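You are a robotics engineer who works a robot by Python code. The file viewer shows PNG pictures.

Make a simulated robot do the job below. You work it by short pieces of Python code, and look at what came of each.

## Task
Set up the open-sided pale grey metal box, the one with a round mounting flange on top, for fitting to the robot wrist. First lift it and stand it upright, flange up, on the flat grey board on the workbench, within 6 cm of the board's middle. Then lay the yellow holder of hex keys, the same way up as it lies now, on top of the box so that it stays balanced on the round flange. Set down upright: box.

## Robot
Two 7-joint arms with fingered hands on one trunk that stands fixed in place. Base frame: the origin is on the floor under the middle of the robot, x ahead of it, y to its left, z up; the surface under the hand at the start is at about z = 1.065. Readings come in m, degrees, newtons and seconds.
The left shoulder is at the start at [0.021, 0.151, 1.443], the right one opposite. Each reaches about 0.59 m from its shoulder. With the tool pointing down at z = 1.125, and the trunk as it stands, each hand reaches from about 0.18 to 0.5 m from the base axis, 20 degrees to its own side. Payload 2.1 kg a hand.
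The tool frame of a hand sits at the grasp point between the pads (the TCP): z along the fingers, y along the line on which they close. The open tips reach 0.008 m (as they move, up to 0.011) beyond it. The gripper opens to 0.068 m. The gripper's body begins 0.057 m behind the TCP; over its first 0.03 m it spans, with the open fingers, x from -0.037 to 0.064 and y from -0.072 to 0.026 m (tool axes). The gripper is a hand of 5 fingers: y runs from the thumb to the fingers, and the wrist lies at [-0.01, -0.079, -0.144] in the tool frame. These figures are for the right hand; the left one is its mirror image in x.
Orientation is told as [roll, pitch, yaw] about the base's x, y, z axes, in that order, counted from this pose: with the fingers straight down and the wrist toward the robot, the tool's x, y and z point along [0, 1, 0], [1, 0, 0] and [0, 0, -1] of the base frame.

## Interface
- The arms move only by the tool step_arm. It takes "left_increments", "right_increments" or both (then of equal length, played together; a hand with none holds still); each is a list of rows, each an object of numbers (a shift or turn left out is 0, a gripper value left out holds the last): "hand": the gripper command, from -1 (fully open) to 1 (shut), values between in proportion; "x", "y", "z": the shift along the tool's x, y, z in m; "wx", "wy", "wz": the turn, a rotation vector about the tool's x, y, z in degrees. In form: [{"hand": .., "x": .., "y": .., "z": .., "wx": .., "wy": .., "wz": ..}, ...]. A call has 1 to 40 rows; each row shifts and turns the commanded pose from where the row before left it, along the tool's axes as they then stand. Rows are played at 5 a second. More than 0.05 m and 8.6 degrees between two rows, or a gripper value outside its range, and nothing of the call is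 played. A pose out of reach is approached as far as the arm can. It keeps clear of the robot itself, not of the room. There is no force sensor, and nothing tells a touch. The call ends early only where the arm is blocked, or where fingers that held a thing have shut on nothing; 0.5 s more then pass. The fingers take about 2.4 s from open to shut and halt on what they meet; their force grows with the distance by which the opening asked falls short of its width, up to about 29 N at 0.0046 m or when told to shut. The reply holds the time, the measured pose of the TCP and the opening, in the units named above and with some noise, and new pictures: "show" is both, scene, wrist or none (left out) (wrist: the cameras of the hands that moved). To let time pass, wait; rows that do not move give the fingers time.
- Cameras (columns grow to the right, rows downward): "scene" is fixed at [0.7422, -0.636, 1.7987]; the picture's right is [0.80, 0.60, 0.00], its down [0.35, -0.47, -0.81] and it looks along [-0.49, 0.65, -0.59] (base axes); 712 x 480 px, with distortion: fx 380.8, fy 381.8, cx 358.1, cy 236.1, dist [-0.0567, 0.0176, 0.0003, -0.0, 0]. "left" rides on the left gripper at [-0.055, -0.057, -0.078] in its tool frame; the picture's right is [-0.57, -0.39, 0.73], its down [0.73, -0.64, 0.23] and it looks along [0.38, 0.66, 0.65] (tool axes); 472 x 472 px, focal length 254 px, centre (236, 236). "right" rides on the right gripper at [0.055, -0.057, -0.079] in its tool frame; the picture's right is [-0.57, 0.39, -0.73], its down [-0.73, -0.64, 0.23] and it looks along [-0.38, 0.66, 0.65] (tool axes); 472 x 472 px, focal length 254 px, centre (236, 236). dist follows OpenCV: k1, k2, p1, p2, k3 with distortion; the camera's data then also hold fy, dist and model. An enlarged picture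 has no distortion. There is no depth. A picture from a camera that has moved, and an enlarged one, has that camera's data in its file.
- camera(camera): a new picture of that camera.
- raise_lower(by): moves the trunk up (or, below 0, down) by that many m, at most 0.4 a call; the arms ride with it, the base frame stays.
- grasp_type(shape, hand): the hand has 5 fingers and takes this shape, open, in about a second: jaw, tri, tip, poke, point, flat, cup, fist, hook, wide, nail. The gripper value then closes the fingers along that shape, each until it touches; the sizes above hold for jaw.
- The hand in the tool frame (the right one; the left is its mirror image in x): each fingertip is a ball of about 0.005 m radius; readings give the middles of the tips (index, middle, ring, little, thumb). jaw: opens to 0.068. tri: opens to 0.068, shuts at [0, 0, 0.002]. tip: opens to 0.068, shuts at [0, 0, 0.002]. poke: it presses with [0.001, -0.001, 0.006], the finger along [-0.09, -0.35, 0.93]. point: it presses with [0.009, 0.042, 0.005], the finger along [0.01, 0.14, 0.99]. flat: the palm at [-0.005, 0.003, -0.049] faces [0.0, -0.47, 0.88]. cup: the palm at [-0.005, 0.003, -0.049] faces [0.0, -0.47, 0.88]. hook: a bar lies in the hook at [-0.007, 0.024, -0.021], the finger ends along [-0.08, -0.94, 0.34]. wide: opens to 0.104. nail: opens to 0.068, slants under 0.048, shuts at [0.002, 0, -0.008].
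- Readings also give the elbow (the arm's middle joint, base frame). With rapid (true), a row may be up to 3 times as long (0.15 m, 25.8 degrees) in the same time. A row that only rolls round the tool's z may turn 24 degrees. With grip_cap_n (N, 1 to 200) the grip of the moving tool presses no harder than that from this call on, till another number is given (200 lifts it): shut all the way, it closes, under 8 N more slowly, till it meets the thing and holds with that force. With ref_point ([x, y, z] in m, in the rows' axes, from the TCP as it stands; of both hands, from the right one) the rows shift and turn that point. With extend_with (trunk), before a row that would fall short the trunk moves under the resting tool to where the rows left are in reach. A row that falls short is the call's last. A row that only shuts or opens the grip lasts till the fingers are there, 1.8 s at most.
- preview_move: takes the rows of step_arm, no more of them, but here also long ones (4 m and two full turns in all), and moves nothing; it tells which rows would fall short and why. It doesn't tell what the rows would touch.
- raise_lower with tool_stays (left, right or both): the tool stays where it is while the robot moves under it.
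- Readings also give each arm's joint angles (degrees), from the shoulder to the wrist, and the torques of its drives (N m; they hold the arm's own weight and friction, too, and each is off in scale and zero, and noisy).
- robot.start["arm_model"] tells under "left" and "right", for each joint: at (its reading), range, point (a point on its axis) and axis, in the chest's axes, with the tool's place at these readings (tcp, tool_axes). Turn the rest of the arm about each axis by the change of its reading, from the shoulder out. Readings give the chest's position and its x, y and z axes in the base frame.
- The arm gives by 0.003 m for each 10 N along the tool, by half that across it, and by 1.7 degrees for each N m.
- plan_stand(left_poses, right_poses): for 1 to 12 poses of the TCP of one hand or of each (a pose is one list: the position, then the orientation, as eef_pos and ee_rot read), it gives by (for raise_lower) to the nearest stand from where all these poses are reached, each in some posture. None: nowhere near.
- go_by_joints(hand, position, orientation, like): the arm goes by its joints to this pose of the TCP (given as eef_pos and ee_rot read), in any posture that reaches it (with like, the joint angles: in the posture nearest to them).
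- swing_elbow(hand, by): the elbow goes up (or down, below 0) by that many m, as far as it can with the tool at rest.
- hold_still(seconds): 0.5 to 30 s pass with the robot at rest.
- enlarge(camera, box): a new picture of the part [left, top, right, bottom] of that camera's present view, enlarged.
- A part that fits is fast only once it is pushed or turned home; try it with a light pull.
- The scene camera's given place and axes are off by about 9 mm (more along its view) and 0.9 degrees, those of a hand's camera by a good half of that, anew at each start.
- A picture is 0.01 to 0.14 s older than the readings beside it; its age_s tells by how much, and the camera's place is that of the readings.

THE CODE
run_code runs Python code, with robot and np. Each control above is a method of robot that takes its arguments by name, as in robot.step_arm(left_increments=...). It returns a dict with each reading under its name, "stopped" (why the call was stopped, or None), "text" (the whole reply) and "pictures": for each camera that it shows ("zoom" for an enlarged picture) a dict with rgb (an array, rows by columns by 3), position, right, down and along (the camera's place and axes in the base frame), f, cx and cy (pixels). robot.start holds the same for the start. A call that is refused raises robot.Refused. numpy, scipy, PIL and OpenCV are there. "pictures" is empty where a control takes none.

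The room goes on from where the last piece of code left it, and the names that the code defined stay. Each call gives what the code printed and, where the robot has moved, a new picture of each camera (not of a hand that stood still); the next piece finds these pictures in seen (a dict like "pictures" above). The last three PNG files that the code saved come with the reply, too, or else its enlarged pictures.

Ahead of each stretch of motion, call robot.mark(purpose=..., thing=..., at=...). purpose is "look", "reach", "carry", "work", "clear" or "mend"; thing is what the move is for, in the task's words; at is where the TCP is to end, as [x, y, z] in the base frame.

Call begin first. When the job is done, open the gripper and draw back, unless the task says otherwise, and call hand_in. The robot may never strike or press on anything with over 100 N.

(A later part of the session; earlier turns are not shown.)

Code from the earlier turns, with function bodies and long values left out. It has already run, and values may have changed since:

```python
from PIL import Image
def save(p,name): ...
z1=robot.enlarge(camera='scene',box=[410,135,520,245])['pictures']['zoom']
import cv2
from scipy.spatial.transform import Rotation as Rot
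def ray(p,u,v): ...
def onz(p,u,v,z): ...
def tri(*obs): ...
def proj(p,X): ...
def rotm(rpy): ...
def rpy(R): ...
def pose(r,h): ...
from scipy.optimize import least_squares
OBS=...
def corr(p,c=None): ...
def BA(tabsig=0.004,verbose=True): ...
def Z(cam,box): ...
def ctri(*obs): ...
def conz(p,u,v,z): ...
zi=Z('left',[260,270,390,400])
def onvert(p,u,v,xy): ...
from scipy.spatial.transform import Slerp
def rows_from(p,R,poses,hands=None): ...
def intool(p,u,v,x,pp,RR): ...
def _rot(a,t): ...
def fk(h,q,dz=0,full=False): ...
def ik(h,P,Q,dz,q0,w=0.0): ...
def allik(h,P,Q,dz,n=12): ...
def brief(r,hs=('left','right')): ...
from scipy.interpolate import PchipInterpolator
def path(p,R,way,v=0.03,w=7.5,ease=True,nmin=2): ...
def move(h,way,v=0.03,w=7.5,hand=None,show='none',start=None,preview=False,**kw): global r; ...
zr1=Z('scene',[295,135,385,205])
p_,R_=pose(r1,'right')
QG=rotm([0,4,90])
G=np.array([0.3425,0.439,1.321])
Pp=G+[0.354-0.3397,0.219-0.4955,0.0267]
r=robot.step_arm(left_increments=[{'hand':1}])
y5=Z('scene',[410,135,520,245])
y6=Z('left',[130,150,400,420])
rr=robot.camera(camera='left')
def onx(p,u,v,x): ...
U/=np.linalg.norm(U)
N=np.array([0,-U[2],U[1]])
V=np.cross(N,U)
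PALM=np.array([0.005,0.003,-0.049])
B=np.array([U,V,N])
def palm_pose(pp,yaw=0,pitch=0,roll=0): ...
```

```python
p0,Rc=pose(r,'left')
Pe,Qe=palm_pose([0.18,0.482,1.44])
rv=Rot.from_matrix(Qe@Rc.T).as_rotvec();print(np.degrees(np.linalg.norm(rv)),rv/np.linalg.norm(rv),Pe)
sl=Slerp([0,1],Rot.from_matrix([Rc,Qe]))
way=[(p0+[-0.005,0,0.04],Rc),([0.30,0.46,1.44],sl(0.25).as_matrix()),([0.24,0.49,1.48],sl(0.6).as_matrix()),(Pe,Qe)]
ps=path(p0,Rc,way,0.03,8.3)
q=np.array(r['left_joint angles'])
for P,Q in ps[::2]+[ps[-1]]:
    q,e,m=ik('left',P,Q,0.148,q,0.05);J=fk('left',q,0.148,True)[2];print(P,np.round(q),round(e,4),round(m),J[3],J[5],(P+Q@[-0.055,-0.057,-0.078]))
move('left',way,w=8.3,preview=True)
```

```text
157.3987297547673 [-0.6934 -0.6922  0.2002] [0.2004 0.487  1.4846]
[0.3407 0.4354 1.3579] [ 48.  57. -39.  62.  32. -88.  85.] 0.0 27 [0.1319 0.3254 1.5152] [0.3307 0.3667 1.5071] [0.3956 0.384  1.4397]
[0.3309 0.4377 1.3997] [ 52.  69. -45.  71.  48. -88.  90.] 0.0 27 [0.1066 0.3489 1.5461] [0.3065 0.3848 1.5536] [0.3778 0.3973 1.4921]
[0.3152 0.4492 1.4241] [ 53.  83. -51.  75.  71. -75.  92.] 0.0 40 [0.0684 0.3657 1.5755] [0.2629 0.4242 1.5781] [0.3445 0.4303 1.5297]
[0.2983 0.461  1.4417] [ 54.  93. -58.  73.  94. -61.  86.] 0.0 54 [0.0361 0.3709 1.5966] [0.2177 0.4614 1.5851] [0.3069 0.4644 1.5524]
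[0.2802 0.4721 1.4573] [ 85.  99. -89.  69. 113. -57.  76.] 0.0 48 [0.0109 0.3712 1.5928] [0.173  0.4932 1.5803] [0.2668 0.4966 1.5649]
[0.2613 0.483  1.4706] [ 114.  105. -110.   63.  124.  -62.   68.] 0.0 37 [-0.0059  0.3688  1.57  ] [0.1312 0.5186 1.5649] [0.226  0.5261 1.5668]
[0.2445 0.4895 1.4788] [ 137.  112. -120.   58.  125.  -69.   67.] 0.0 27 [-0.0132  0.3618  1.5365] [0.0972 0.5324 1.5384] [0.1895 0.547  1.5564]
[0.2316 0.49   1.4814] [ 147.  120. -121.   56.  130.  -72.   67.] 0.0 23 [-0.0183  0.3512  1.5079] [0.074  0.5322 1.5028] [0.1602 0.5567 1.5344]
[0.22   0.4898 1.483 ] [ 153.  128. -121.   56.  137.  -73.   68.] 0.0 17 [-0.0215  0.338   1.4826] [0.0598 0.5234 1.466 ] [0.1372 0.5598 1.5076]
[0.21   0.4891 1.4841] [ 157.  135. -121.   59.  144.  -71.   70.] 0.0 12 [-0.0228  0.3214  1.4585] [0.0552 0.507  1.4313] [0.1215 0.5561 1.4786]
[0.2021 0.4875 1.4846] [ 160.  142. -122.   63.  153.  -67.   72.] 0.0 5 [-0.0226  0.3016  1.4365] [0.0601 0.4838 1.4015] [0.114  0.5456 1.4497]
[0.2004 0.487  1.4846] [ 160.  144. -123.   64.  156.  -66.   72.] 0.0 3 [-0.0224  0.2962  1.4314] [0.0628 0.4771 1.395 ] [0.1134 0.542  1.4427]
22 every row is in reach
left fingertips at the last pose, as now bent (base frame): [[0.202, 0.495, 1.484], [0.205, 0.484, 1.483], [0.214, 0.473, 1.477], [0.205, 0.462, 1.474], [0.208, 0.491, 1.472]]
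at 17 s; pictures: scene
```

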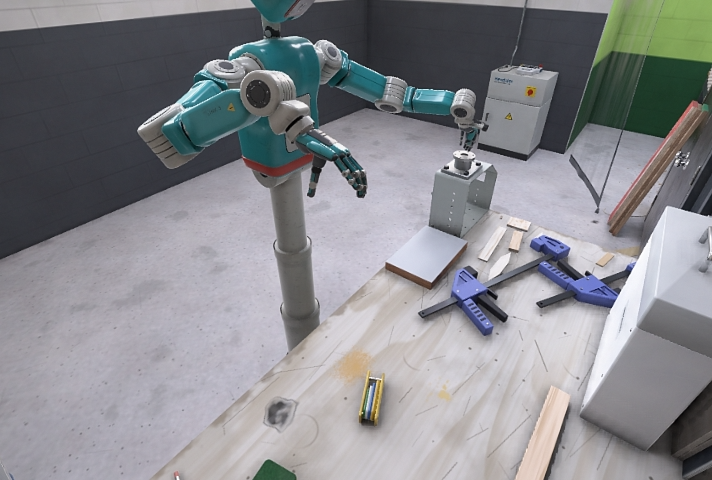

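```python
qa,_,_=ik('left',p0+[-0.01,0,0.06],Rc,0.148,np.array(r['left_joint angles']),0.0)
qb,e,m=ik('left',Pe,Qe,0.148,np.array([-20,75,-35,67,-105,-95,30.]),0.0);print(qa,qb,e,m)
wayB=[]
for t in np.linspace(0,1,9):
    P,Q,J=fk('left',qa+(qb-qa)*t,0.148,True);print(P,rpy(Q),J[3],P+Q@[-0.055,-0.057,-0.078]);wayB.append((P,Q))
rest=[palm_pose(np.array(pp)+[0,0,0.18]) for pp in ([0.323,0.475,1.262],[0.323,0.472,1.33],[0.33,0.34,1.33],[0.337,0.209,1.33],[0.337,0.209,1.285],[0.21,0.225,1.285])]
for w_ in (way,wayB):
    print(robot.preview_move(left_increments=rows_from(p0,Rc,w_+rest))['text'])
```

```text
[  41.976    53.7388  -16.5163   70.4416   19.9667 -100.5434   75.0843] [ -31.166    88.8844  -45.2006   64.4743  -85.8008 -100.8372   25.2111] 6.644558620233697e-16 14.162803235414017
[0.3322 0.4354 1.4015] [ 0.   4.1 89.9] [0.1286 0.3234 1.5066] [0.3871 0.384  1.4834]
[0.2719 0.488  1.3861] [ 18.4143 -12.4273  88.0777] [0.1068 0.3325 1.5006] [0.3464 0.4176 1.4292]
[0.218  0.5295 1.397 ] [ 40.9146 -26.1436  78.6007] [0.0856 0.3407 1.4997] [0.2967 0.4511 1.3924]
[0.1798 0.5566 1.426 ] [ 69.2173 -33.6269  61.3934] [0.0662 0.348  1.5035] [0.2446 0.4822 1.3747]
[0.162  0.5681 1.4619] [ 99.8607 -32.0306  40.8667] [0.0497 0.3543 1.5113] [0.1967 0.5089 1.3744]
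[0.1633 0.5642 1.4927] [126.4902 -22.1389  23.9541] [0.0368 0.3597 1.5223] [0.1584 0.5292 1.3873]
[0.177  0.5469 1.509 ] [147.5516  -7.2388  12.5727] [0.0281 0.3641 1.5353] [0.1325 0.5417 1.4072]
[0.193  0.5197 1.5059] [164.8201  10.0048   5.1501] [0.0239 0.3674 1.5494] [0.1187 0.5458 1.4275]
[0.2004 0.487  1.4846] [-180.       28.1063    0.    ] [0.0244 0.3696 1.5632] [0.1134 0.542  1.4427]
left hand would fall short: row 8 (row 8: the arm would meet the robot's body; short by 0.008 m and 0.0 degrees; another posture of the arm reaches the last pose; with extend_with the robot looks for a place from which the rows are in reach)
left fingertips at the last pose, as now bent (base frame): [[0.232, 0.238, 1.51], [0.235, 0.227, 1.509], [0.244, 0.216, 1.503], [0.235, 0.205, 1.499], [0.238, 0.234, 1.498]]
every row is in reach
left fingertips at the last pose, as now bent (base frame): [[0.232, 0.238, 1.51], [0.235, 0.227, 1.508], [0.244, 0.216, 1.502], [0.235, 0.205, 1.499], [0.238, 0.234, 1.498]]
at 17 s; pictures: scene
```

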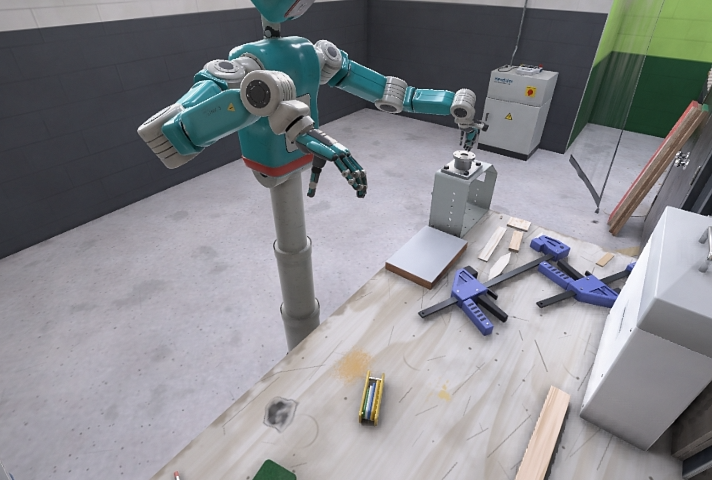

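```python
robot.mark(purpose='mend',thing='metal box',at=[0.20,0.487,1.305])
wayB2=[(P+[0,0,max(0,1.405-P[2])],Q) for P,Q in wayB[:-1]]+[(Pe,Qe)]
ps=path(p0,Rc,wayB2,0.035,8.3)
rows=rows_from(p0,Rc,ps,[None,None]+[-1]*(len(ps)-2));print(len(rows))
r=robot.step_arm(left_increments=rows);brief(r,('left',))
if not r['stopped']:
    r=robot.grasp_type(shape='cup',hand='left')
    r=robot.raise_lower(by=-0.18);brief(r)
    print(r['left_fingertips']);print((np.array(r['left_fingertips'])-PALM)@B.T)
    y9=Z('scene',[350,125,450,195])
```

```text
28
t 22.8 stopped None chest [0.0047, 0.0024, 1.5926]
left [0.1991, 0.4889, 1.4851] [180.0, 28.1, -0.2] gap 0.1033 q [1.0, 88.8, -79.4, 63.2, -84.3, -102.4, 26.2] tq [0.85, 6.44, 0.75, -0.97, 0.14, -0.26, -0.02]
t 26.2 stopped None chest [0.0055, 0.0013, 1.4096]
left [0.2, 0.4894, 1.3032] [179.9, 28.1, -0.1] gap 0.0578 q [-4.0, 89.3, -74.3, 63.8, -84.0, -102.6, 26.3] tq [0.11, 6.52, 0.3, -0.97, 0.15, -0.34, -0.01]
right [0.4135, -0.2586, 1.3402] [-15.0, -8.0, 26.0] gap 0.068 q [59.6, 58.1, -30.1, 96.2, 63.6, -77.4, -7.2] tq [4.04, 1.39, 1.42, 0.92, -0.12, 0.27, -0.01]
[[-0.013, 0.0639, -0.0165], [0.0066, 0.0738, -0.016], [0.0251, 0.0663, -0.0192], [0.0424, 0.0509, -0.0256], [-0.0347, 0.0275, -0.0229]]
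[[ 0.069   0.018  -0.    ]
 [ 0.078  -0.0016 -0.0042]
 [ 0.0699 -0.0201 -0.0035]
 [ 0.0533 -0.0374 -0.0019]
 [ 0.0339  0.0397  0.0115]]
at 26 s; pictures: scene, right, left, 075_zoom.png
```

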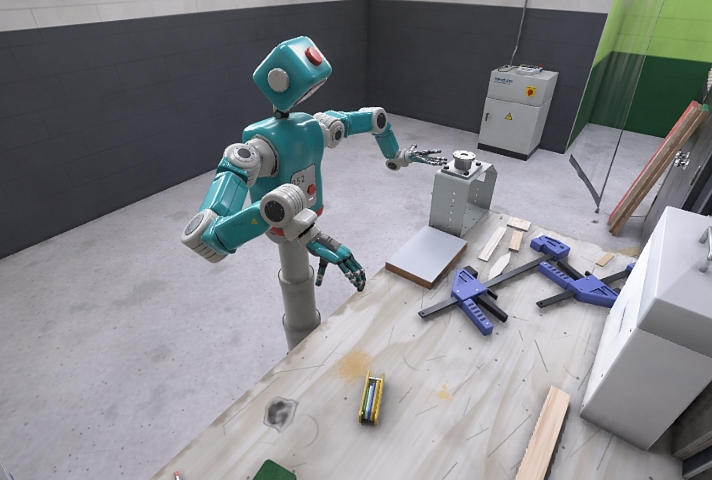

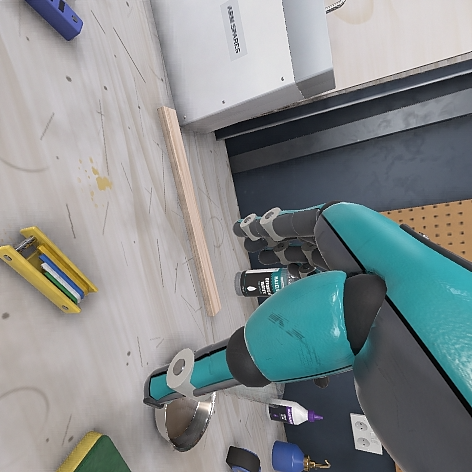

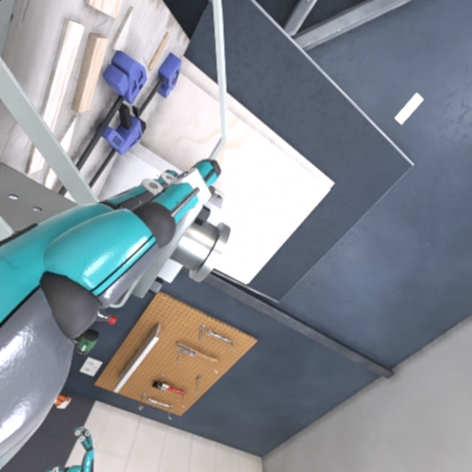

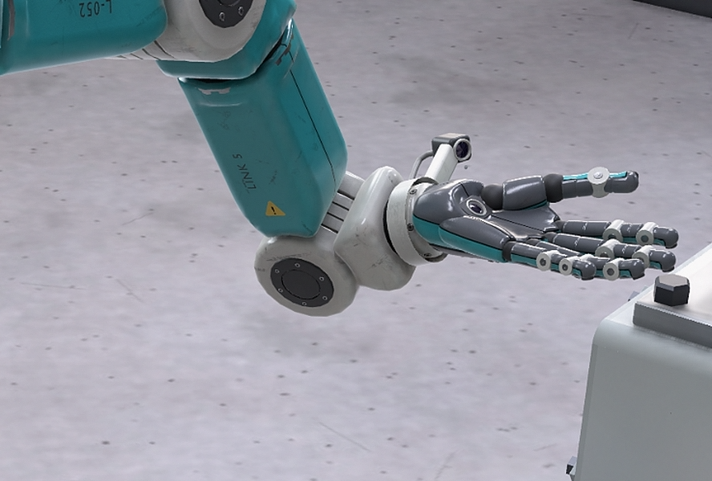

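```python
L2=seen['left'];L2['cam']='left';R2=seen['right'];R2['cam']='right';r2=r
p3,R3=pose(r,'left')
def topalm(X,p=None,R=None):
    p=p3 if p is None else p;R=R3 if R is None else R
    return B@(R.T@(X-p)-PALM)
print('palm',p3+R3@PALM)
for n,a,b in [('cmc',(493,194),(70,305)),('mp',(553,187),(155,222)),('tip',(629,181),(208,172))]:
    x,e=ctri((y9,*a),(L2,*b));print(n,topalm(x),e)
print('cam',topalm(corr(L2)['position']),proj(corr(y9),corr(L2)['position']))
print(proj(corr(y9),p3+np.array(r['left_fingertips'])@R3.T),proj(corr(y9),p3+R3@PALM),y9['f']/np.dot(p3-y9['position'],y9['along']))
ya=Z('scene',[395,138,451,176])
yb=Z('right',[0,210,115,325])
print(ctri((z1,481,123),(L2,225,125)))
for n,u,v in [('knee',224,130),('cham',216,2),('strut a',0,62),('strut b',98,200)]: print(n,onx(L2,u,v,0.281))
img=np.asarray(zr1['rgb']).astype(np.uint8).copy()
for uu in np.arange(-0.07,0.031,0.01):
  for nn in (0,0.01,0.02):
    t=(PALM+B.T@[uu,-0.01,nn])*[-1,1,1];x=proj(corr(zr1),p_+R_@t);cv2.circle(img,tuple(int(a) for a in x),2,(255,255,0) if abs(uu)>1e-6 else (255,0,0),-1)
Image.fromarray(img).save('prof.png');save(ya,'ya.png');save(yb,'yb.png')
```

```text
palm [0.1796 0.4844 1.2586]
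cmc [-0.0284  0.014   0.0011] [0.0012, 0.0012]
mp [-0.0034  0.0294  0.0066] [0.0009, 0.0009]
tip [0.0315 0.0422 0.0139] [0.0002, 0.0002]
cam [-0.0709  0.068   0.0096] [477.2862 127.1144]
[[671.0742 240.3034]
 [668.4075 265.9901]
 [636.1699 273.0407]
 [589.2238 273.1333]
 [630.4222 187.6425]] [530.4112 217.6278] 2016.8090216071591
(array([0.399 , 0.5331, 1.2742]), [0.0049, 0.0049])
knee [0.281  0.537  1.2701]
cham [0.281  0.5859 1.2331]
strut a [0.281  0.4953 1.1469]
strut b [0.281  0.448  1.2217]
at 26 s; pictures: prof.png, ya.png, yb.png
```

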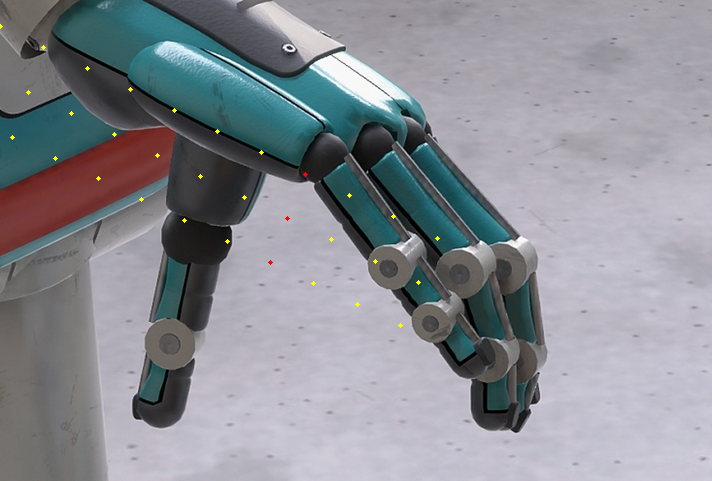

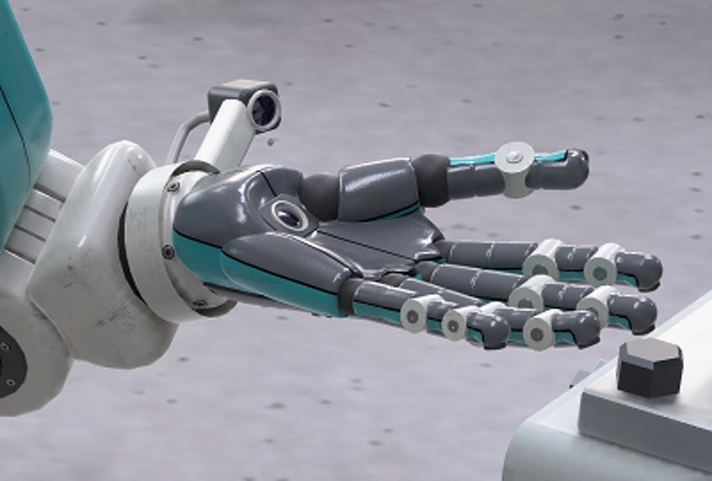

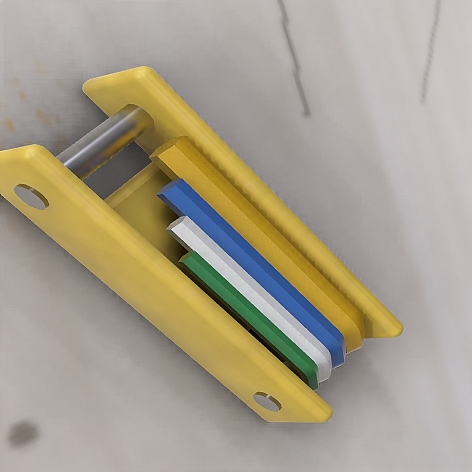

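```python
def PP(pp,yaw=0,pitch=-3,roll=-14): return palm_pose(pp,yaw,pitch,roll)
def palmnow():
    p,R=pose(r,'left');print('palm',p+R@PALM,Rot.from_matrix(R@B.T).as_euler('xyz',degrees=True));print('tips',(np.array(r['left_fingertips'])-PALM)@B.T)
full=[PP(a) for a in ([0.19,0.483,1.250],[0.27,0.481,1.250],[0.330,0.474,1.250],[0.330,0.464,1.262],[0.33,0.464,1.32],[0.338,0.33,1.32],[0.345,0.201,1.32],[0.345,0.201,1.29],[0.345,0.211,1.277],[0.28,0.219,1.277],[0.195,0.219,1.277],[0.19,0.40,1.30])]
print(robot.preview_move(left_increments=rows_from(*pose(r,'left'),full))['text'])
robot.mark(purpose='reach',thing='metal box',at=[float(a) for a in full[2][0]])
move('left',full[:2],v=0.018,w=6);palmnow()
yc=Z('scene',[410,135,510,205])
```

```text
every row is in reach
left fingertips at the last pose, as now bent (base frame): [[0.26, 0.418, 1.3], [0.268, 0.399, 1.301], [0.261, 0.381, 1.306], [0.244, 0.364, 1.31], [0.224, 0.442, 1.304]]
t 28.2 stopped None chest [0.0058, 0.0011, 1.4101]
left [0.2883, 0.4965, 1.2951] [164.9, 23.9, -6.9] gap 0.0578 q [14.2, 76.6, -63.4, 53.3, -95.0, -79.2, 36.5] tq [1.44, 6.3, 1.15, -0.49, 0.14, -0.28, -0.01]
palm [0.2704 0.4809 1.2518] [-13.8025  -3.3523   0.1616]
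tips [[ 0.069   0.018  -0.    ]
 [ 0.078  -0.0016 -0.0042]
 [ 0.0699 -0.0201 -0.0035]
 [ 0.0533 -0.0374 -0.0019]
 [ 0.0339  0.0397  0.0115]]
at 28 s; pictures: scene, left, 081_zoom.png
```

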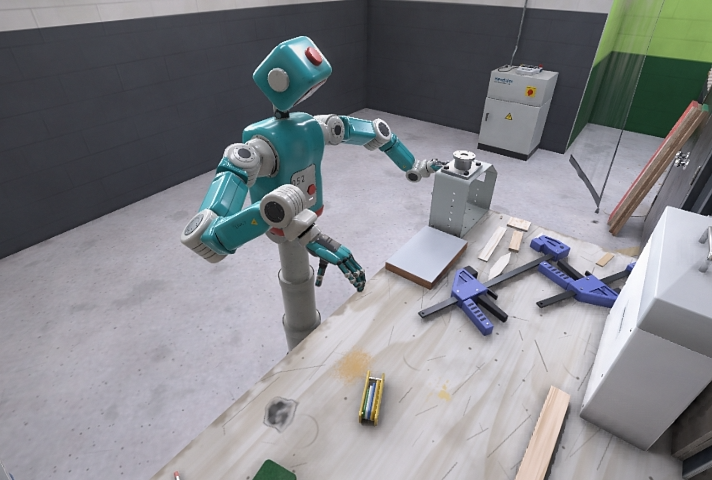

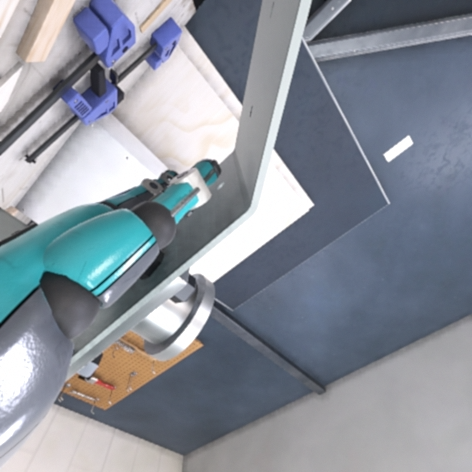

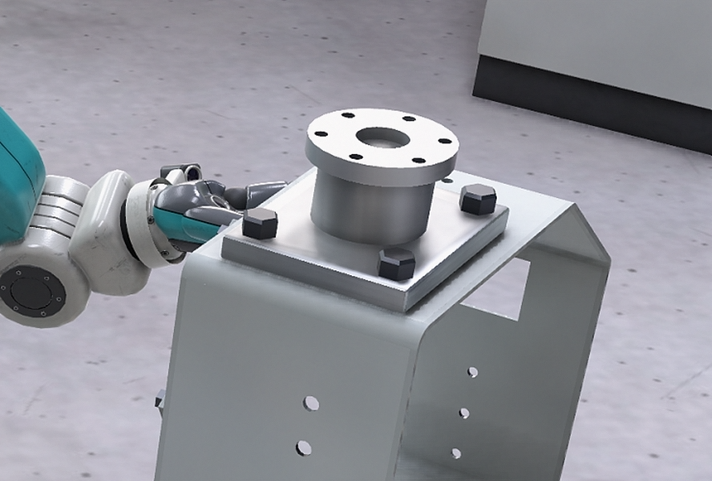

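```python
print('flange',conz(yc,383,137,1.328))
L3=seen['left'];L3['cam']='left'
for u,v in [(250,208),(73,355),(160,285),(255,213)]: print(onx(L3,u,v,0.283))
move('left',[PP([0.322,0.475,1.250]),PP([0.329,0.472,1.252]),PP([0.329,0.466,1.260])],v=0.014,start=full[1]);palmnow()
yd=Z('scene',[410,135,510,205]);tq0=np.array(r['left_joint torques'])
```

```text
flange [0.3379 0.4237 1.328 ]
[0.283  0.532  1.2726]
[0.283  0.4151 1.2732]
[0.283  0.4811 1.2737]
[0.283  0.5321 1.2754]
t 31.0 stopped None chest [0.0062, 0.0017, 1.4113]
left [0.3473, 0.4832, 1.3041] [164.9, 24.0, -6.8] gap 0.0578 q [28.8, 68.6, -62.1, 46.6, -104.6, -67.0, 35.9] tq [3.19, 5.26, 1.96, -0.31, 0.08, -0.63, 0.1]
palm [0.3294 0.4676 1.2609] [-13.7902  -3.2531   0.2609]
tips [[ 0.069   0.018  -0.    ]
 [ 0.078  -0.0016 -0.0042]
 [ 0.0699 -0.0201 -0.0035]
 [ 0.0536 -0.0378 -0.0031]
 [ 0.0339  0.0397  0.0115]]
at 31 s; pictures: scene, left, 084_zoom.png
```

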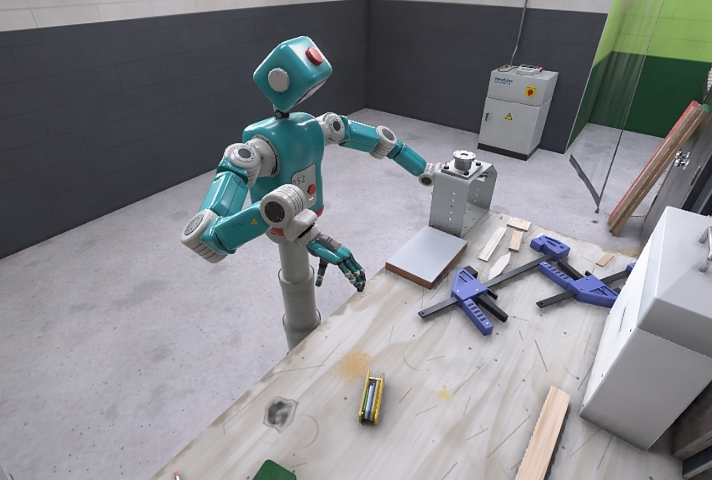

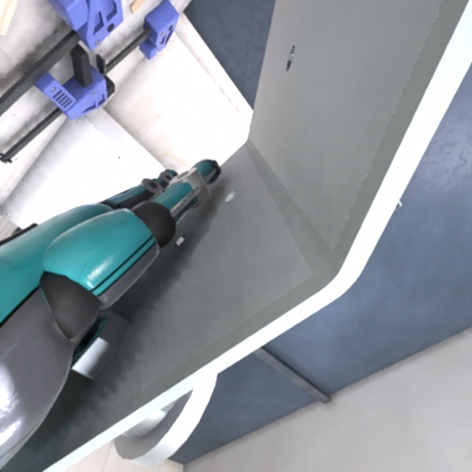

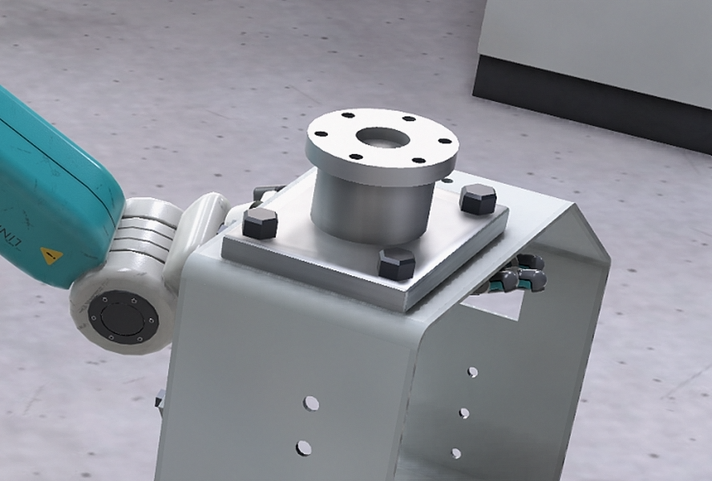

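```python
yref=Z('scene',[410,135,520,245])
robot.mark(purpose='carry',thing='metal box',at=[float(a) for a in PP([0.345,0.203,1.29])[0]])
cur=PP([0.329,0.466,1.260]);nxt=PP([0.329,0.466,1.285])
move('left',[nxt],v=0.004,start=cur);cur=nxt;palmnow()
print(np.array(r['left_joint torques'])-tq0)
ye=Z('scene',[410,135,520,245])
```

```text
t 33.1 stopped None chest [0.0106, 0.0062, 1.4123]
left [0.3475, 0.4814, 1.3239] [166.0, 24.1, -6.4] gap 0.0588 q [26.5, 75.4, -60.8, 57.6, -100.4, -65.7, 30.3] tq [9.78, 10.88, 7.79, -0.95, 0.98, -3.17, 0.29]
palm [0.3296 0.4666 1.2804] [-12.7793  -3.2729   0.155 ]
tips [[ 0.0686  0.0176 -0.0018]
 [ 0.0767 -0.0013 -0.0018]
 [ 0.0694 -0.0193 -0.0008]
 [ 0.0535 -0.0367 -0.0028]
 [ 0.0339  0.0397  0.0115]]
[ 6.59  5.62  5.83 -0.64  0.9  -2.54  0.19]
at 33 s; pictures: scene, left, 086_zoom.png, 088_zoom.png
```

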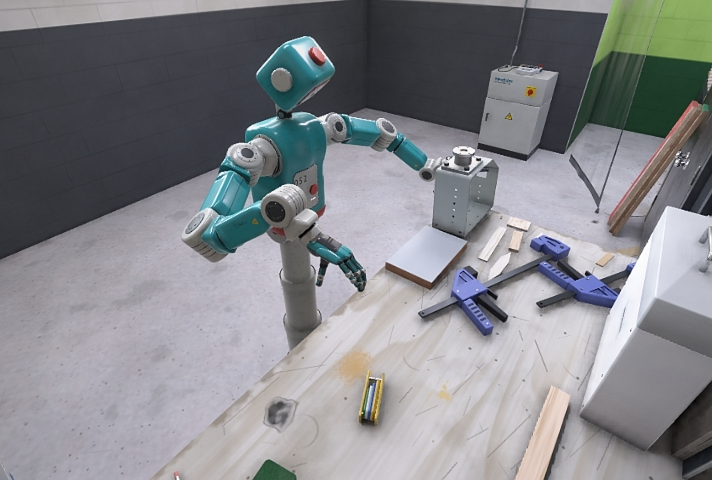

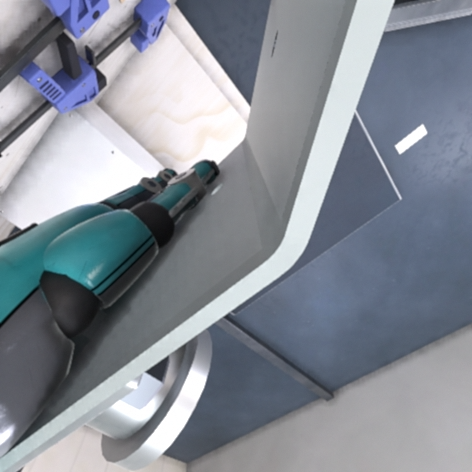

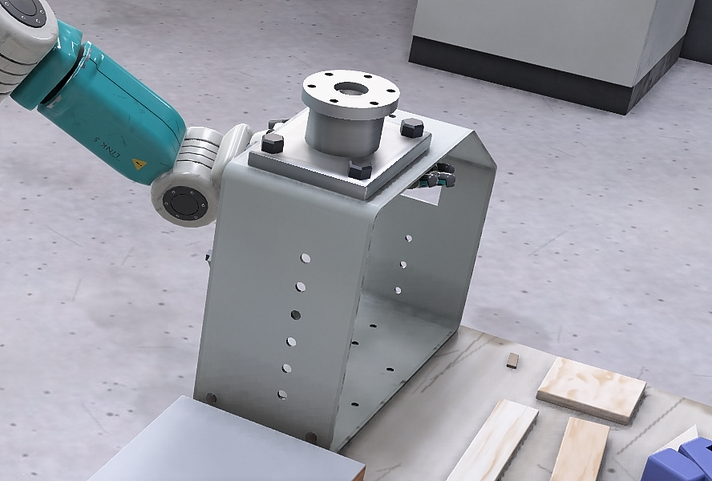

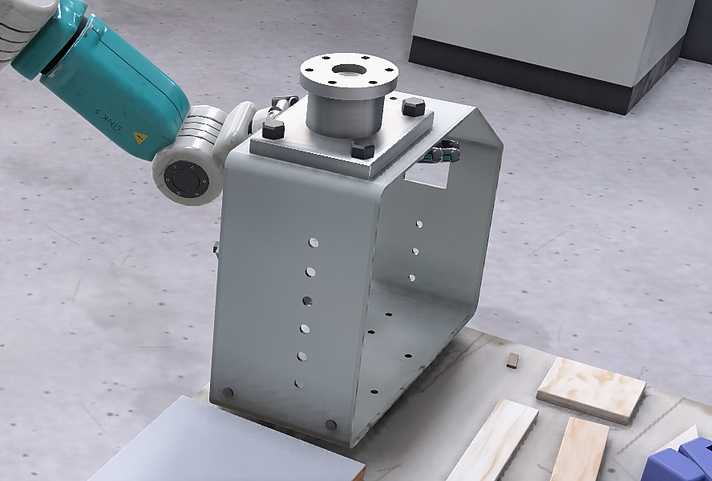

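```python
def ony(p,u,v,y):
    o,d=ray(corr(p),u,v);return o+d*(y-o[1])/d[1]
F0=conz(yref,351,88,1.328)
MP={'c':F0,'bNL':conz(yref,273,139,1.296),'bNR':conz(yref,360,164,1.296),'bFR':conz(yref,412,123,1.296),
 'n1':ony(yref,305,258,F0[1]-0.061),'n6':ony(yref,282,395,F0[1]-0.061),'rL':ony(yref,211,399,F0[1]-0.062),'rR':ony(yref,311,438,F0[1]-0.062),
 'f1':ony(yref,408,239,F0[1]+0.174),'f3':ony(yref,398,290,F0[1]+0.174),'knee':conz(yref,474,129,1.2754),'fb':conz(yref,457,331,1.066)}
for k in MP: print(k,MP[k]-F0)
CORN=np.array([[x,y,-0.263] for x in(-.0575,.0575) for y in (-0.062,0.177)])
def boxpose(z,pts):
    q=corr(z)
    def f(v): return np.concatenate([proj(q,v[:3]+Rot.from_rotvec(v[3:]).apply(MP[k]-F0))-pts[k] for k in pts])
    s=least_squares(f,np.r_[F0,0,0,0]);v=s.x;R=Rot.from_rotvec(v[3:])
    print('flange',v[:3],'rpy',R.as_euler('xyz',degrees=True),'rms',np.sqrt(np.mean(s.fun**2)));C=v[:3]+R.apply(CORN);print(C,C.mean(0));return v[:3],R
fb,Rb=boxpose(ye,dict(c=(349,70),bNL=(273,124),bNR=(362,145),bFR=(414,102),n1=(313,242),n6=(299,383),rL=(228,393),rR=(332,425),f1=(419,224),f3=(413,278),knee=(477,107),fb=(477,312)))
# load from torques
q=np.array(r['left_joint angles']);J=[]
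for i in range(7):
    d=np.zeros(7);d[i]=0.1;a,A=fk('left',q);b,B_=fk('left',q+d);J.append(((b+B_@PALM)-(a+A@PALM))[2]/np.radians(.1))
J=np.array(J);dt=np.array(r['left_joint torques'])-tq0;print(J,dt/J,J@dt/(J@J))
```

```text
c [0. 0. 0.]
bNL [-0.0334 -0.0434 -0.032 ]
bNR [ 0.032  -0.0438 -0.032 ]
bFR [ 0.0336  0.0414 -0.032 ]
n1 [ 0.0109 -0.061  -0.1043]
n6 [ 0.0107 -0.061  -0.2208]
rL [-0.045  -0.062  -0.2464]
rR [ 0.0391 -0.062  -0.2475]
f1 [ 0.0054  0.174  -0.1913]
f3 [ 0.0058  0.174  -0.24  ]
knee [ 0.0592  0.1049 -0.0526]
fb [ 0.0609  0.1774 -0.262 ]
flange [0.3334 0.4254 1.3399] rpy [ 0.5834 -3.6416  0.5251] rms 0.8102844030556892
[[0.2933 0.3657 1.0732]
 [0.291  0.6047 1.0756]
 [0.4081 0.3668 1.0805]
 [0.4057 0.6058 1.0829]] [0.3495 0.4857 1.078 ]
[ 0.3002  0.2798  0.2559 -0.0292  0.0269 -0.1109 -0.0023] [ 21.9496  20.088   22.7792  21.9115  33.4758  22.8947 -82.8675] 21.659118401829183
at 33 s; pictures: none, as the robot has not moved
```

```python
pm,Rm=pose(r,'left');palm_m=pm+Rm@PALM
dR=Rot.from_euler('xyz',[-0.4,3.0,0],degrees=True)
cen=palm_m+dR.apply((fb+Rb.apply(CORN)).mean(0)-palm_m);print(cen)
shift=np.array([0.354,0.219,1.0917])-cen;print(shift)
pc=np.array([0.329,0.466,1.285]);pt=pc+shift
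def path2(p,R,way,n):
    P=np.array([p]+[np.array(q,float) for q,_ in way]);Rs=Rot.from_matrix([R]+[Q for _,Q in way])
    s=np.r_[0,np.cumsum(np.linalg.norm(np.diff(P,axis=0),axis=1)+1e-6)];f=PchipInterpolator(s,P);sl=Slerp(s,Rs)
    k=np.arange(n);wt=np.minimum(1,np.minimum(k+1,n-k)/5)
    return [(f(x),sl(x).as_matrix()) for x in np.minimum(np.cumsum(wt)/wt.sum()*s[-1],s[-1])]
way=[PP(pc+[0,-0.002,0.03]),PP(pc+[0.002,-0.03,0.045]),PP([pt[0],pt[1]+0.04,pc[2]+0.042],pitch=-2.5),PP(pt+[0,0,0.012],pitch=0,roll=-14.4)]
rows=rows_from(*cur,path2(*cur,way,27))
pv=robot.preview_move(left_increments=rows)['text'];print(pv[:200])
if pv.startswith('every'):
    r=robot.step_arm(left_increments=rows);brief(r,('left',));cur=way[-1];palmnow()
    yf=Z('scene',[375,165,495,300])
```

```text
[0.3389 0.4843 1.0771]
[ 0.0151 -0.2653  0.0146]
every row is in reach
left fingertips at the last pose, as now bent (base frame): [[0.414, 0.219, 1.306], [0.422, 0.2, 1.31], [0.415, 0.182, 1.316], [0.398, 0.165, 1.318], [0.379, 0.243, 1.313]]
t 39.1 stopped None chest [0.0106, 0.0029, 1.4117]
left [0.3646, 0.2161, 1.35] [165.0, 26.8, -7.0] gap 0.0588 q [27.7, 62.0, -58.6, 121.9, -67.5, -67.9, -54.0] tq [10.5, 3.64, 8.3, 4.39, -2.69, -1.24, 0.3]
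palm [0.3445 0.2009 1.3076] [-13.3575  -0.4852   0.0039]
tips [[ 0.0686  0.0176 -0.0018]
 [ 0.0767 -0.0013 -0.0018]
 [ 0.0696 -0.0199 -0.0013]
 [ 0.0538 -0.0364 -0.0045]
 [ 0.0339  0.0397  0.0115]]
at 39 s; pictures: scene, left, 092_zoom.png
```

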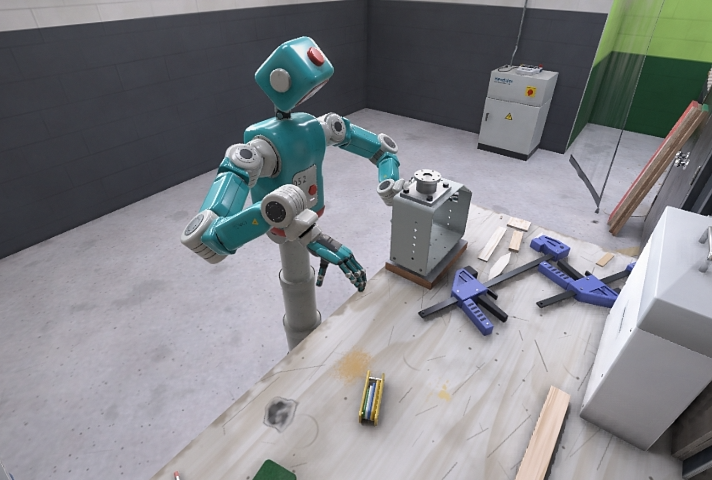

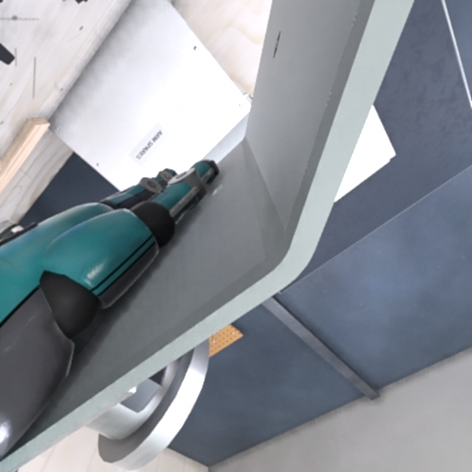

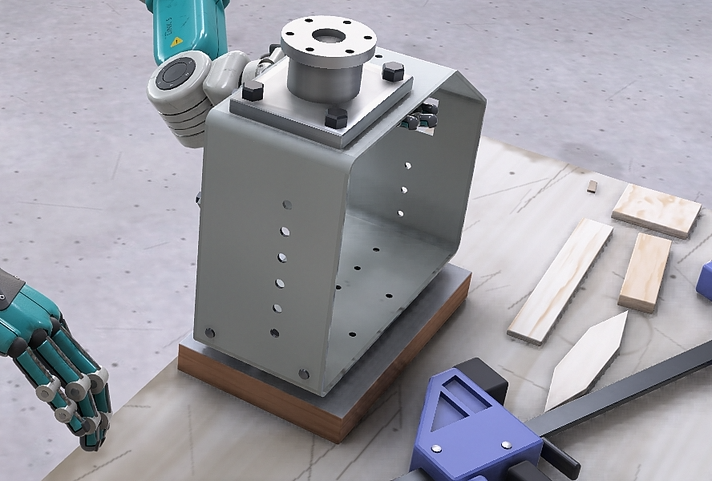

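```python
fb,Rb=boxpose(yf,dict(c=(329,36),bNL=(253,86),bNR=(336,113),bFR=(393,67),n1=(287,205),n6=(275,333),rL=(210,333),rR=(304,374),f1=(408,165),f3=(401,213),knee=(457,68),fb=(458,252)))
out=[PP([pt[0],pt[1],1.287],pitch=0,roll=-14.4),PP([pt[0]-0.003,pt[1]+0.007,1.278],pitch=-2),PP([0.285,pt[1]+0.016,1.276]),PP([0.198,pt[1]+0.018,1.276]),PP([0.185,pt[1]+0.10,1.28]),PP([0.18,0.42,1.32])]
print(robot.preview_move(left_increments=rows_from(*cur,out))['text'])
```

```text
flange [0.3542 0.154  1.3706] rpy [ 0.2833 -0.4445  0.9116] rms 0.5102178445388245
[[0.2998 0.0925 1.1069]
 [0.2959 0.3314 1.108 ]
 [0.4147 0.0943 1.1078]
 [0.4109 0.3333 1.1089]] [0.3553 0.2129 1.1079]
every row is in reach
left fingertips at the last pose, as now bent (base frame): [[0.25, 0.438, 1.319], [0.258, 0.419, 1.323], [0.252, 0.4, 1.326], [0.234, 0.382, 1.327], [0.214, 0.462, 1.324]]
at 39 s; pictures: scene
```

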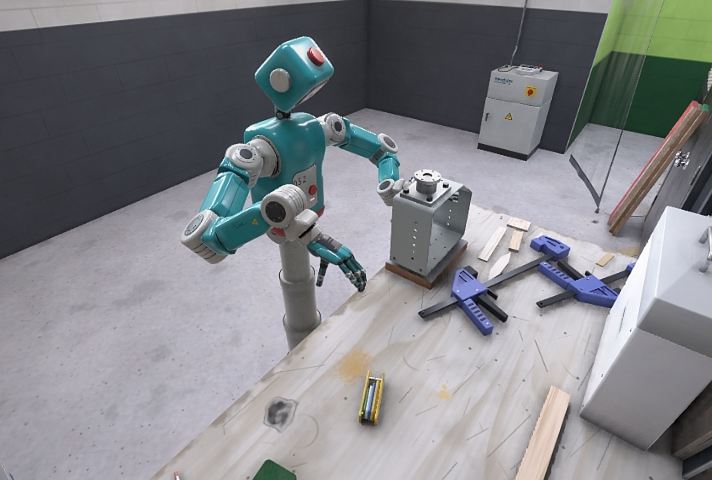

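```python
way=[PP([0.3435,0.2055,1.299],pitch=0.3,roll=-14.5),PP([0.3435,0.2055,1.286],pitch=0.3,roll=-14.5),PP([0.342,0.2075,1.278],pitch=-2,roll=-14)]
move('left',way,v=0.004,start=cur);cur=way[-1];palmnow()
yg=Z('scene',[375,165,495,300])
```

```text
t 42.0 stopped None chest [0.0072, -0.0017, 1.412]
left [0.362, 0.2221, 1.3219] [164.6, 25.4, -7.2] gap 0.0574 q [25.1, 59.6, -60.1, 114.1, -75.0, -68.6, -45.8] tq [2.38, 3.17, 1.41, 1.01, -0.22, 0.02, 0.01]
palm [0.3429 0.2065 1.2791] [-13.8871  -1.8301  -0.0095]
tips [[ 0.0686  0.0176 -0.0018]
 [ 0.0767 -0.0013 -0.0018]
 [ 0.0713 -0.0198 -0.0037]
 [ 0.0519 -0.0384 -0.0014]
 [ 0.0322  0.0407  0.0118]]
at 42 s; pictures: scene, left, 097_zoom.png
```

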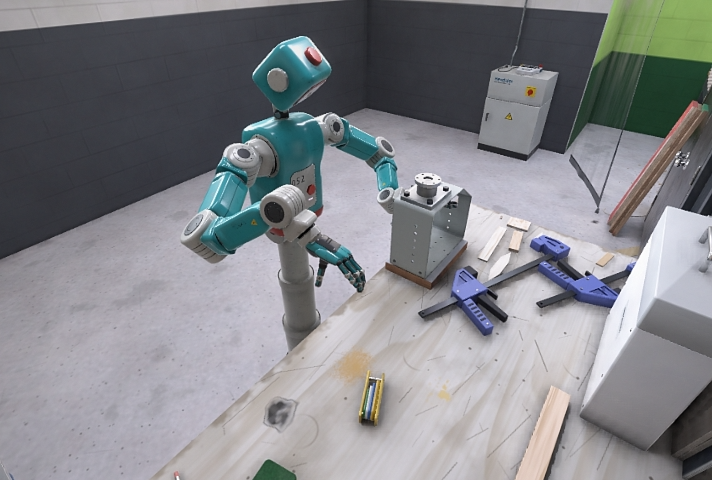

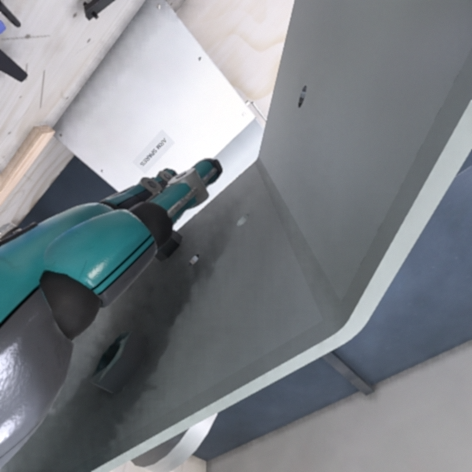

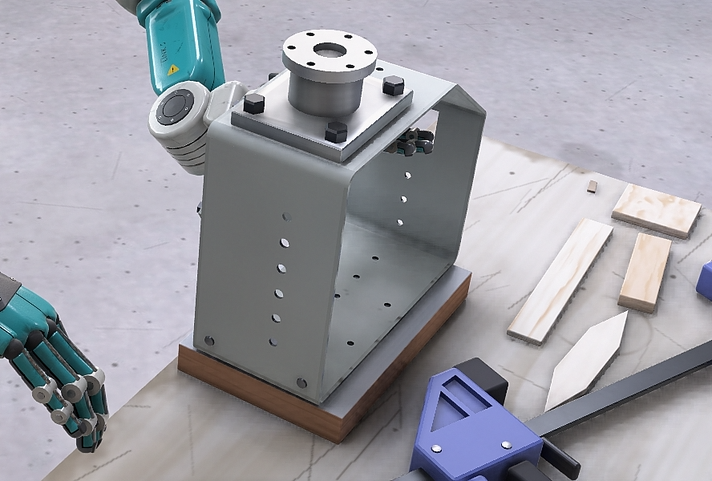

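```python
fb,Rb=boxpose(yg,dict(c=(330,50),bNL=(254,99),bNR=(336,126),bFR=(393,80),n1=(287,216),n6=(274,342),rL=(209,341),rR=(302,383),f1=(407,175),f3=(400,222),knee=(457,81),fb=(456,261)))
way=[PP([0.33,0.210,1.276]),PP([0.285,0.216,1.276]),PP([0.205,0.218,1.276]),PP([0.188,0.25,1.278]),PP([0.18,0.42,1.30])]
robot.mark(purpose='clear',thing='metal box',at=[float(a) for a in way[-1][0]])
move('left',way,v=0.022,start=cur);cur=way[-1];palmnow()
yh=Z('scene',[375,165,495,300]);yi=Z('right',[0,210,115,325]);yj=Z('scene',[345,368,400,430])
```

```text
flange [0.3546 0.1572 1.359 ] rpy [0.2912 0.0514 0.6655] rms 0.4898383417572925
[[0.2976 0.0958 1.0958]
 [0.2948 0.3348 1.097 ]
 [0.4126 0.0972 1.0957]
 [0.4098 0.3362 1.0969]] [0.3537 0.216  1.0963]
t 46.3 stopped None chest [0.006, 0.001, 1.411]
left [0.1997, 0.4352, 1.3423] [164.7, 24.3, -7.2] gap 0.0574 q [-4.5, 106.6, -76.1, 103.0, -79.0, -108.3, 17.9] tq [0.81, 5.24, 0.8, -0.63, -0.03, -0.24, -0.01]
palm [0.1814 0.4196 1.2992] [-13.9344  -2.9328  -0.0495]
tips [[ 0.0692  0.0178 -0.0008]
 [ 0.0767 -0.0013 -0.0018]
 [ 0.0713 -0.0198 -0.0037]
 [ 0.0519 -0.0384 -0.0014]
 [ 0.0322  0.0407  0.0118]]
at 46 s; pictures: scene, left, 100_zoom.png, 101_zoom.png, 102_zoom.png
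```

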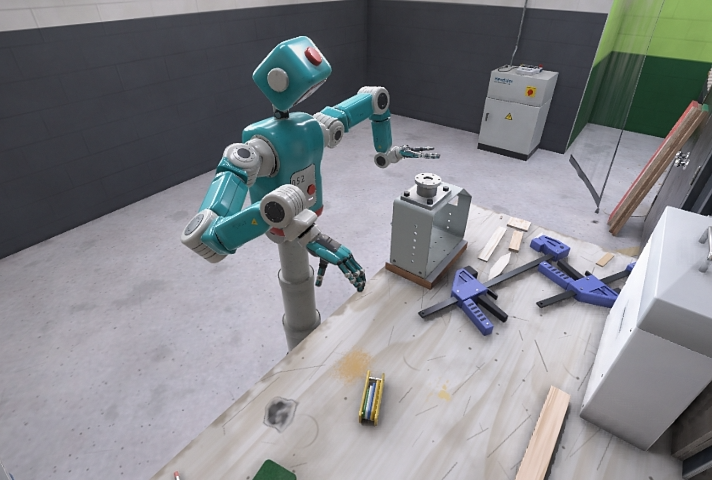

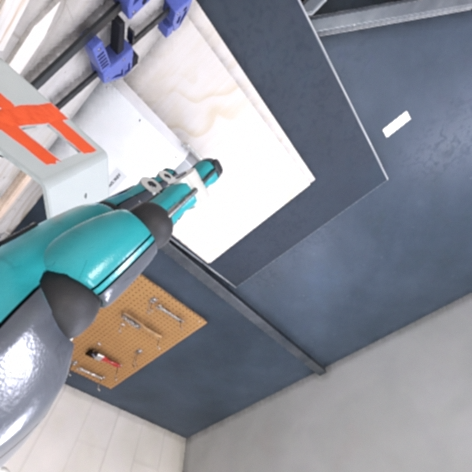

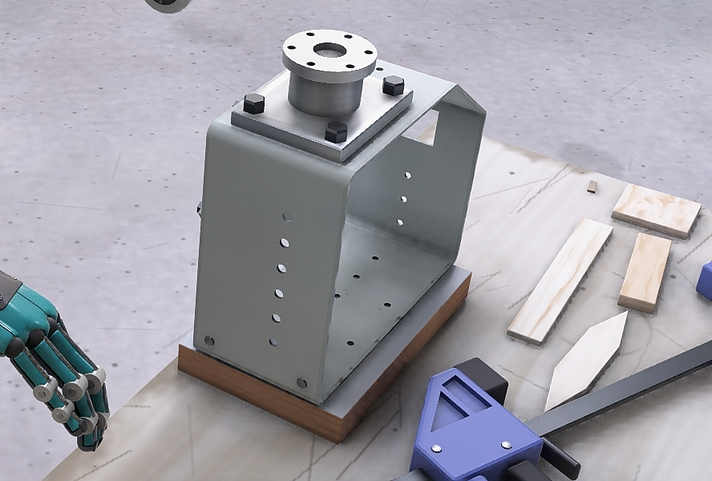

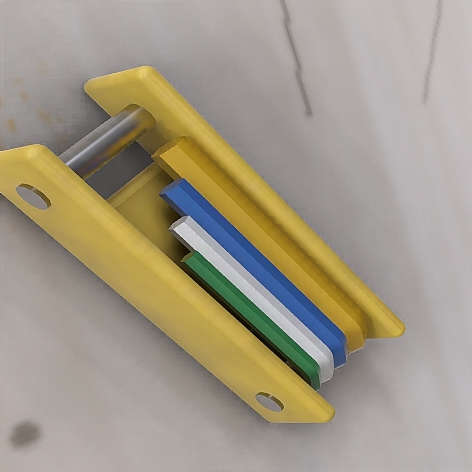

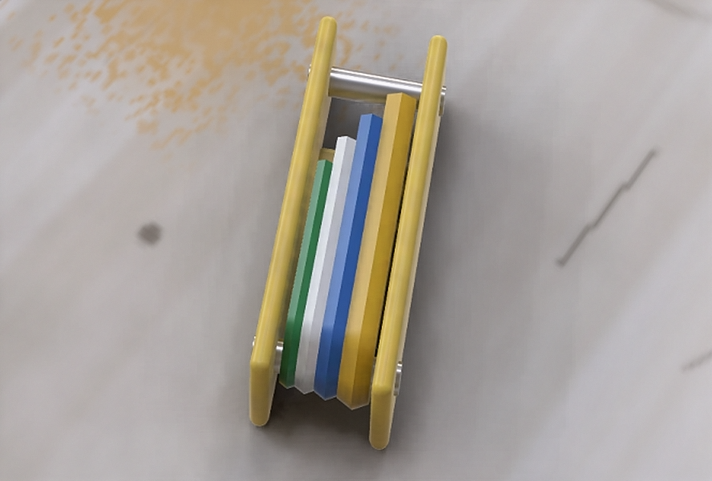

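```python
OBS['t4'].append((yi,309,116));OBS['t4'].append((yb,307,115))
OBS['t8']=[(yj,150,233),(yi,24,435),(yb,22,434)]
OBS['rivH'].append((R2,68,18))
OBS['kb']=[(yj,369,114),(yi,172,185)];OBS['kw']=[(yj,346,136),(yi,179,222)]
X=BA(verbose=True)
HC={}
for n,a,b in [('L+',(329,20),(38,148)),('R+',(438,39),(149,69)),('L-',(262,362),(331,414)),('R-',(383,386),(402,330)),('Lb-',(259,423),(271,420)),('ky',(400,93),(172,146))]:
    HC[n],e=ctri((yj,*a),(yi,*b));print(n,HC[n],e)
hc=(HC['L+']+HC['R+']+HC['L-']+HC['R-'])/4;ax=HC['L+']+HC['R+']-HC['L-']-HC['R-'];print(hc,np.linalg.norm(ax)/2,np.degrees(np.arctan2(ax[1],ax[0]))-90)
print(conz(yi,87,88,1.067))
print('flange',conz(yh,330,50,1.355))
```

```text
scene [-0.0047  0.0032  0.0144] [ 0.6522 -0.2427 -0.2661]
left [ 0.0086 -0.0005 -0.0055] [-0.0066  0.1664  0.2314]
right [0.004  0.0006 0.0015] [0.068  0.3969 0.0123]
table 1.0659971850794348 board 1.0924795777623952 cost 43.754132088723786
rivA [0.5418 0.1411 1.0994] [[-0.6, 0.2], [-0.5, 0.1], [0.2, -0.4], [0.5, 0.0], [-0.1, -0.0]]
rivB [0.5021 0.1063 1.0992] [[-0.7, 0.3], [-0.5, 0.1], [0.0, -0.1], [0.0, -0.1], [-0.3, -0.0]]
rivH [0.6069 0.0491 1.0963] [[0.1, -0.1], [-0.7, 0.6], [0.3, 0.3], [5.6, -0.2]]
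b_nr [0.4287 0.1002 1.0926] [[0.2, -0.0], [-0.2, -0.2], [0.4, -0.3], [0.7, 0.7]]
b_fl [0.2786 0.3395 1.0925] [[-0.7, 0.1], [-0.2, -0.0]]
b_fr [0.4281 0.3381 1.0924] [[-1.0, -0.4], [-0.4, -0.2]]
c2a [0.7699 0.3672 1.0997] [[-0.5, 0.6], [0.1, -0.3], [-0.2, -0.1]]
c2b [0.7643 0.3154 1.0984] [[-0.2, 0.5], [-0.4, -0.2], [-0.1, -0.6]]
c2h [0.6562 0.3684 1.096 ] [[0.7, -0.3], [-0.3, 0.1], [0.3, -0.2]]
c2p [0.6916 0.2094 1.0872] [[0.0, -0.2], [0.0, 1.1], [-1.0, 0.3]]
t1 [ 0.5971 -0.0187  1.0661] [[-0.1, 0.7], [0.5, 0.2], [-0.1, 0.1], [-0.1, -0.1], [0.1, -0.2]]
t2 [ 0.6583 -0.0138  1.066 ] [[-0.1, -0.1], [-0.2, 0.1], [-0.1, -0.1]]
t3 [ 0.5411 -0.1884  1.0658] [[0.3, 0.2], [0.6, -1.0]]
t4 [ 0.5382 -0.2336  1.0662] [[-0.0, -0.9], [-1.4, 0.8], [-2.8, -1.4], [2.0, 1.5]]
t5 [ 0.4046 -0.5165  1.066 ] [[0.1, 0.1], [0.2, 0.0]]
t7 [0.7024 0.1885 1.0659] [[0.2, -0.3], [0.3, -0.2], [0.0, -0.6]]
flange [0.3392 0.4388 1.328 ] [[0.0, -0.0], [0.0, 0.0]]
boltNL [0.3055 0.3945 1.2962] [[-1.6, 0.9], [-0.4, -0.1]]
boltNR [0.371  0.3958 1.2957] [[-0.5, 0.4], [-0.2, -0.0]]
base [0.283  0.3762 1.0686] [[1.4, -0.3], [0.4, 0.1]]
h0 [0.363  0.4522 1.3282] [[1.3, -1.4], [0.4, -0.1], [-0.2, -0.1]]
h1 [0.3631 0.4252 1.3282] [[1.7, -1.0], [-0.1, 0.2], [0.1, 0.1]]
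h2 [0.3398 0.4119 1.3282] [[2.3, -1.4], [-0.2, 0.4], [0.3, 0.3]]
h3 [0.3164 0.4253 1.328 ] [[1.4, -0.9], [0.0, 0.1], [0.1, 0.1]]
h4 [0.3163 0.4524 1.328 ] [[1.8, -0.9], [0.5, -0.1], [-0.3, -0.2]]
h5 [0.3396 0.4654 1.3284] [[1.6, -1.9], [0.7, -0.2], [-0.3, -0.3]]
t8 [ 0.4452 -0.2929  1.0661] [[0.6, 1.0], [-3.9, -1.1], [3.2, 1.1]]
kb [ 0.4813 -0.242   1.093 ] [[1.5, -0.6], [-0.1, 0.2]]
kw [ 0.48   -0.2517  1.0932] [[-0.1, 0.0], [0.0, -0.0]]
L+ [ 0.456  -0.2255  1.0944] [0.0004, 0.0004]
R+ [ 0.4837 -0.2122  1.0947] [0.0006, 0.0006]
L- [ 0.5003 -0.3166  1.0949] [0.0002, 0.0002]
R- [ 0.528  -0.3033  1.0949] [0.0002, 0.0002]
Lb- [ 0.4999 -0.3179  1.0674] [0.0007, 0.0007]
ky [ 0.4842 -0.2322  1.0933] [0.0, 0.0]
[ 0.492  -0.2644  1.0947] 0.1013320738113096 25.932320090547847
[ 0.483  -0.2129  1.067 ]
flange [0.352  0.1634 1.355 ]
at 46 s; pictures: none, as the robot has not moved
```

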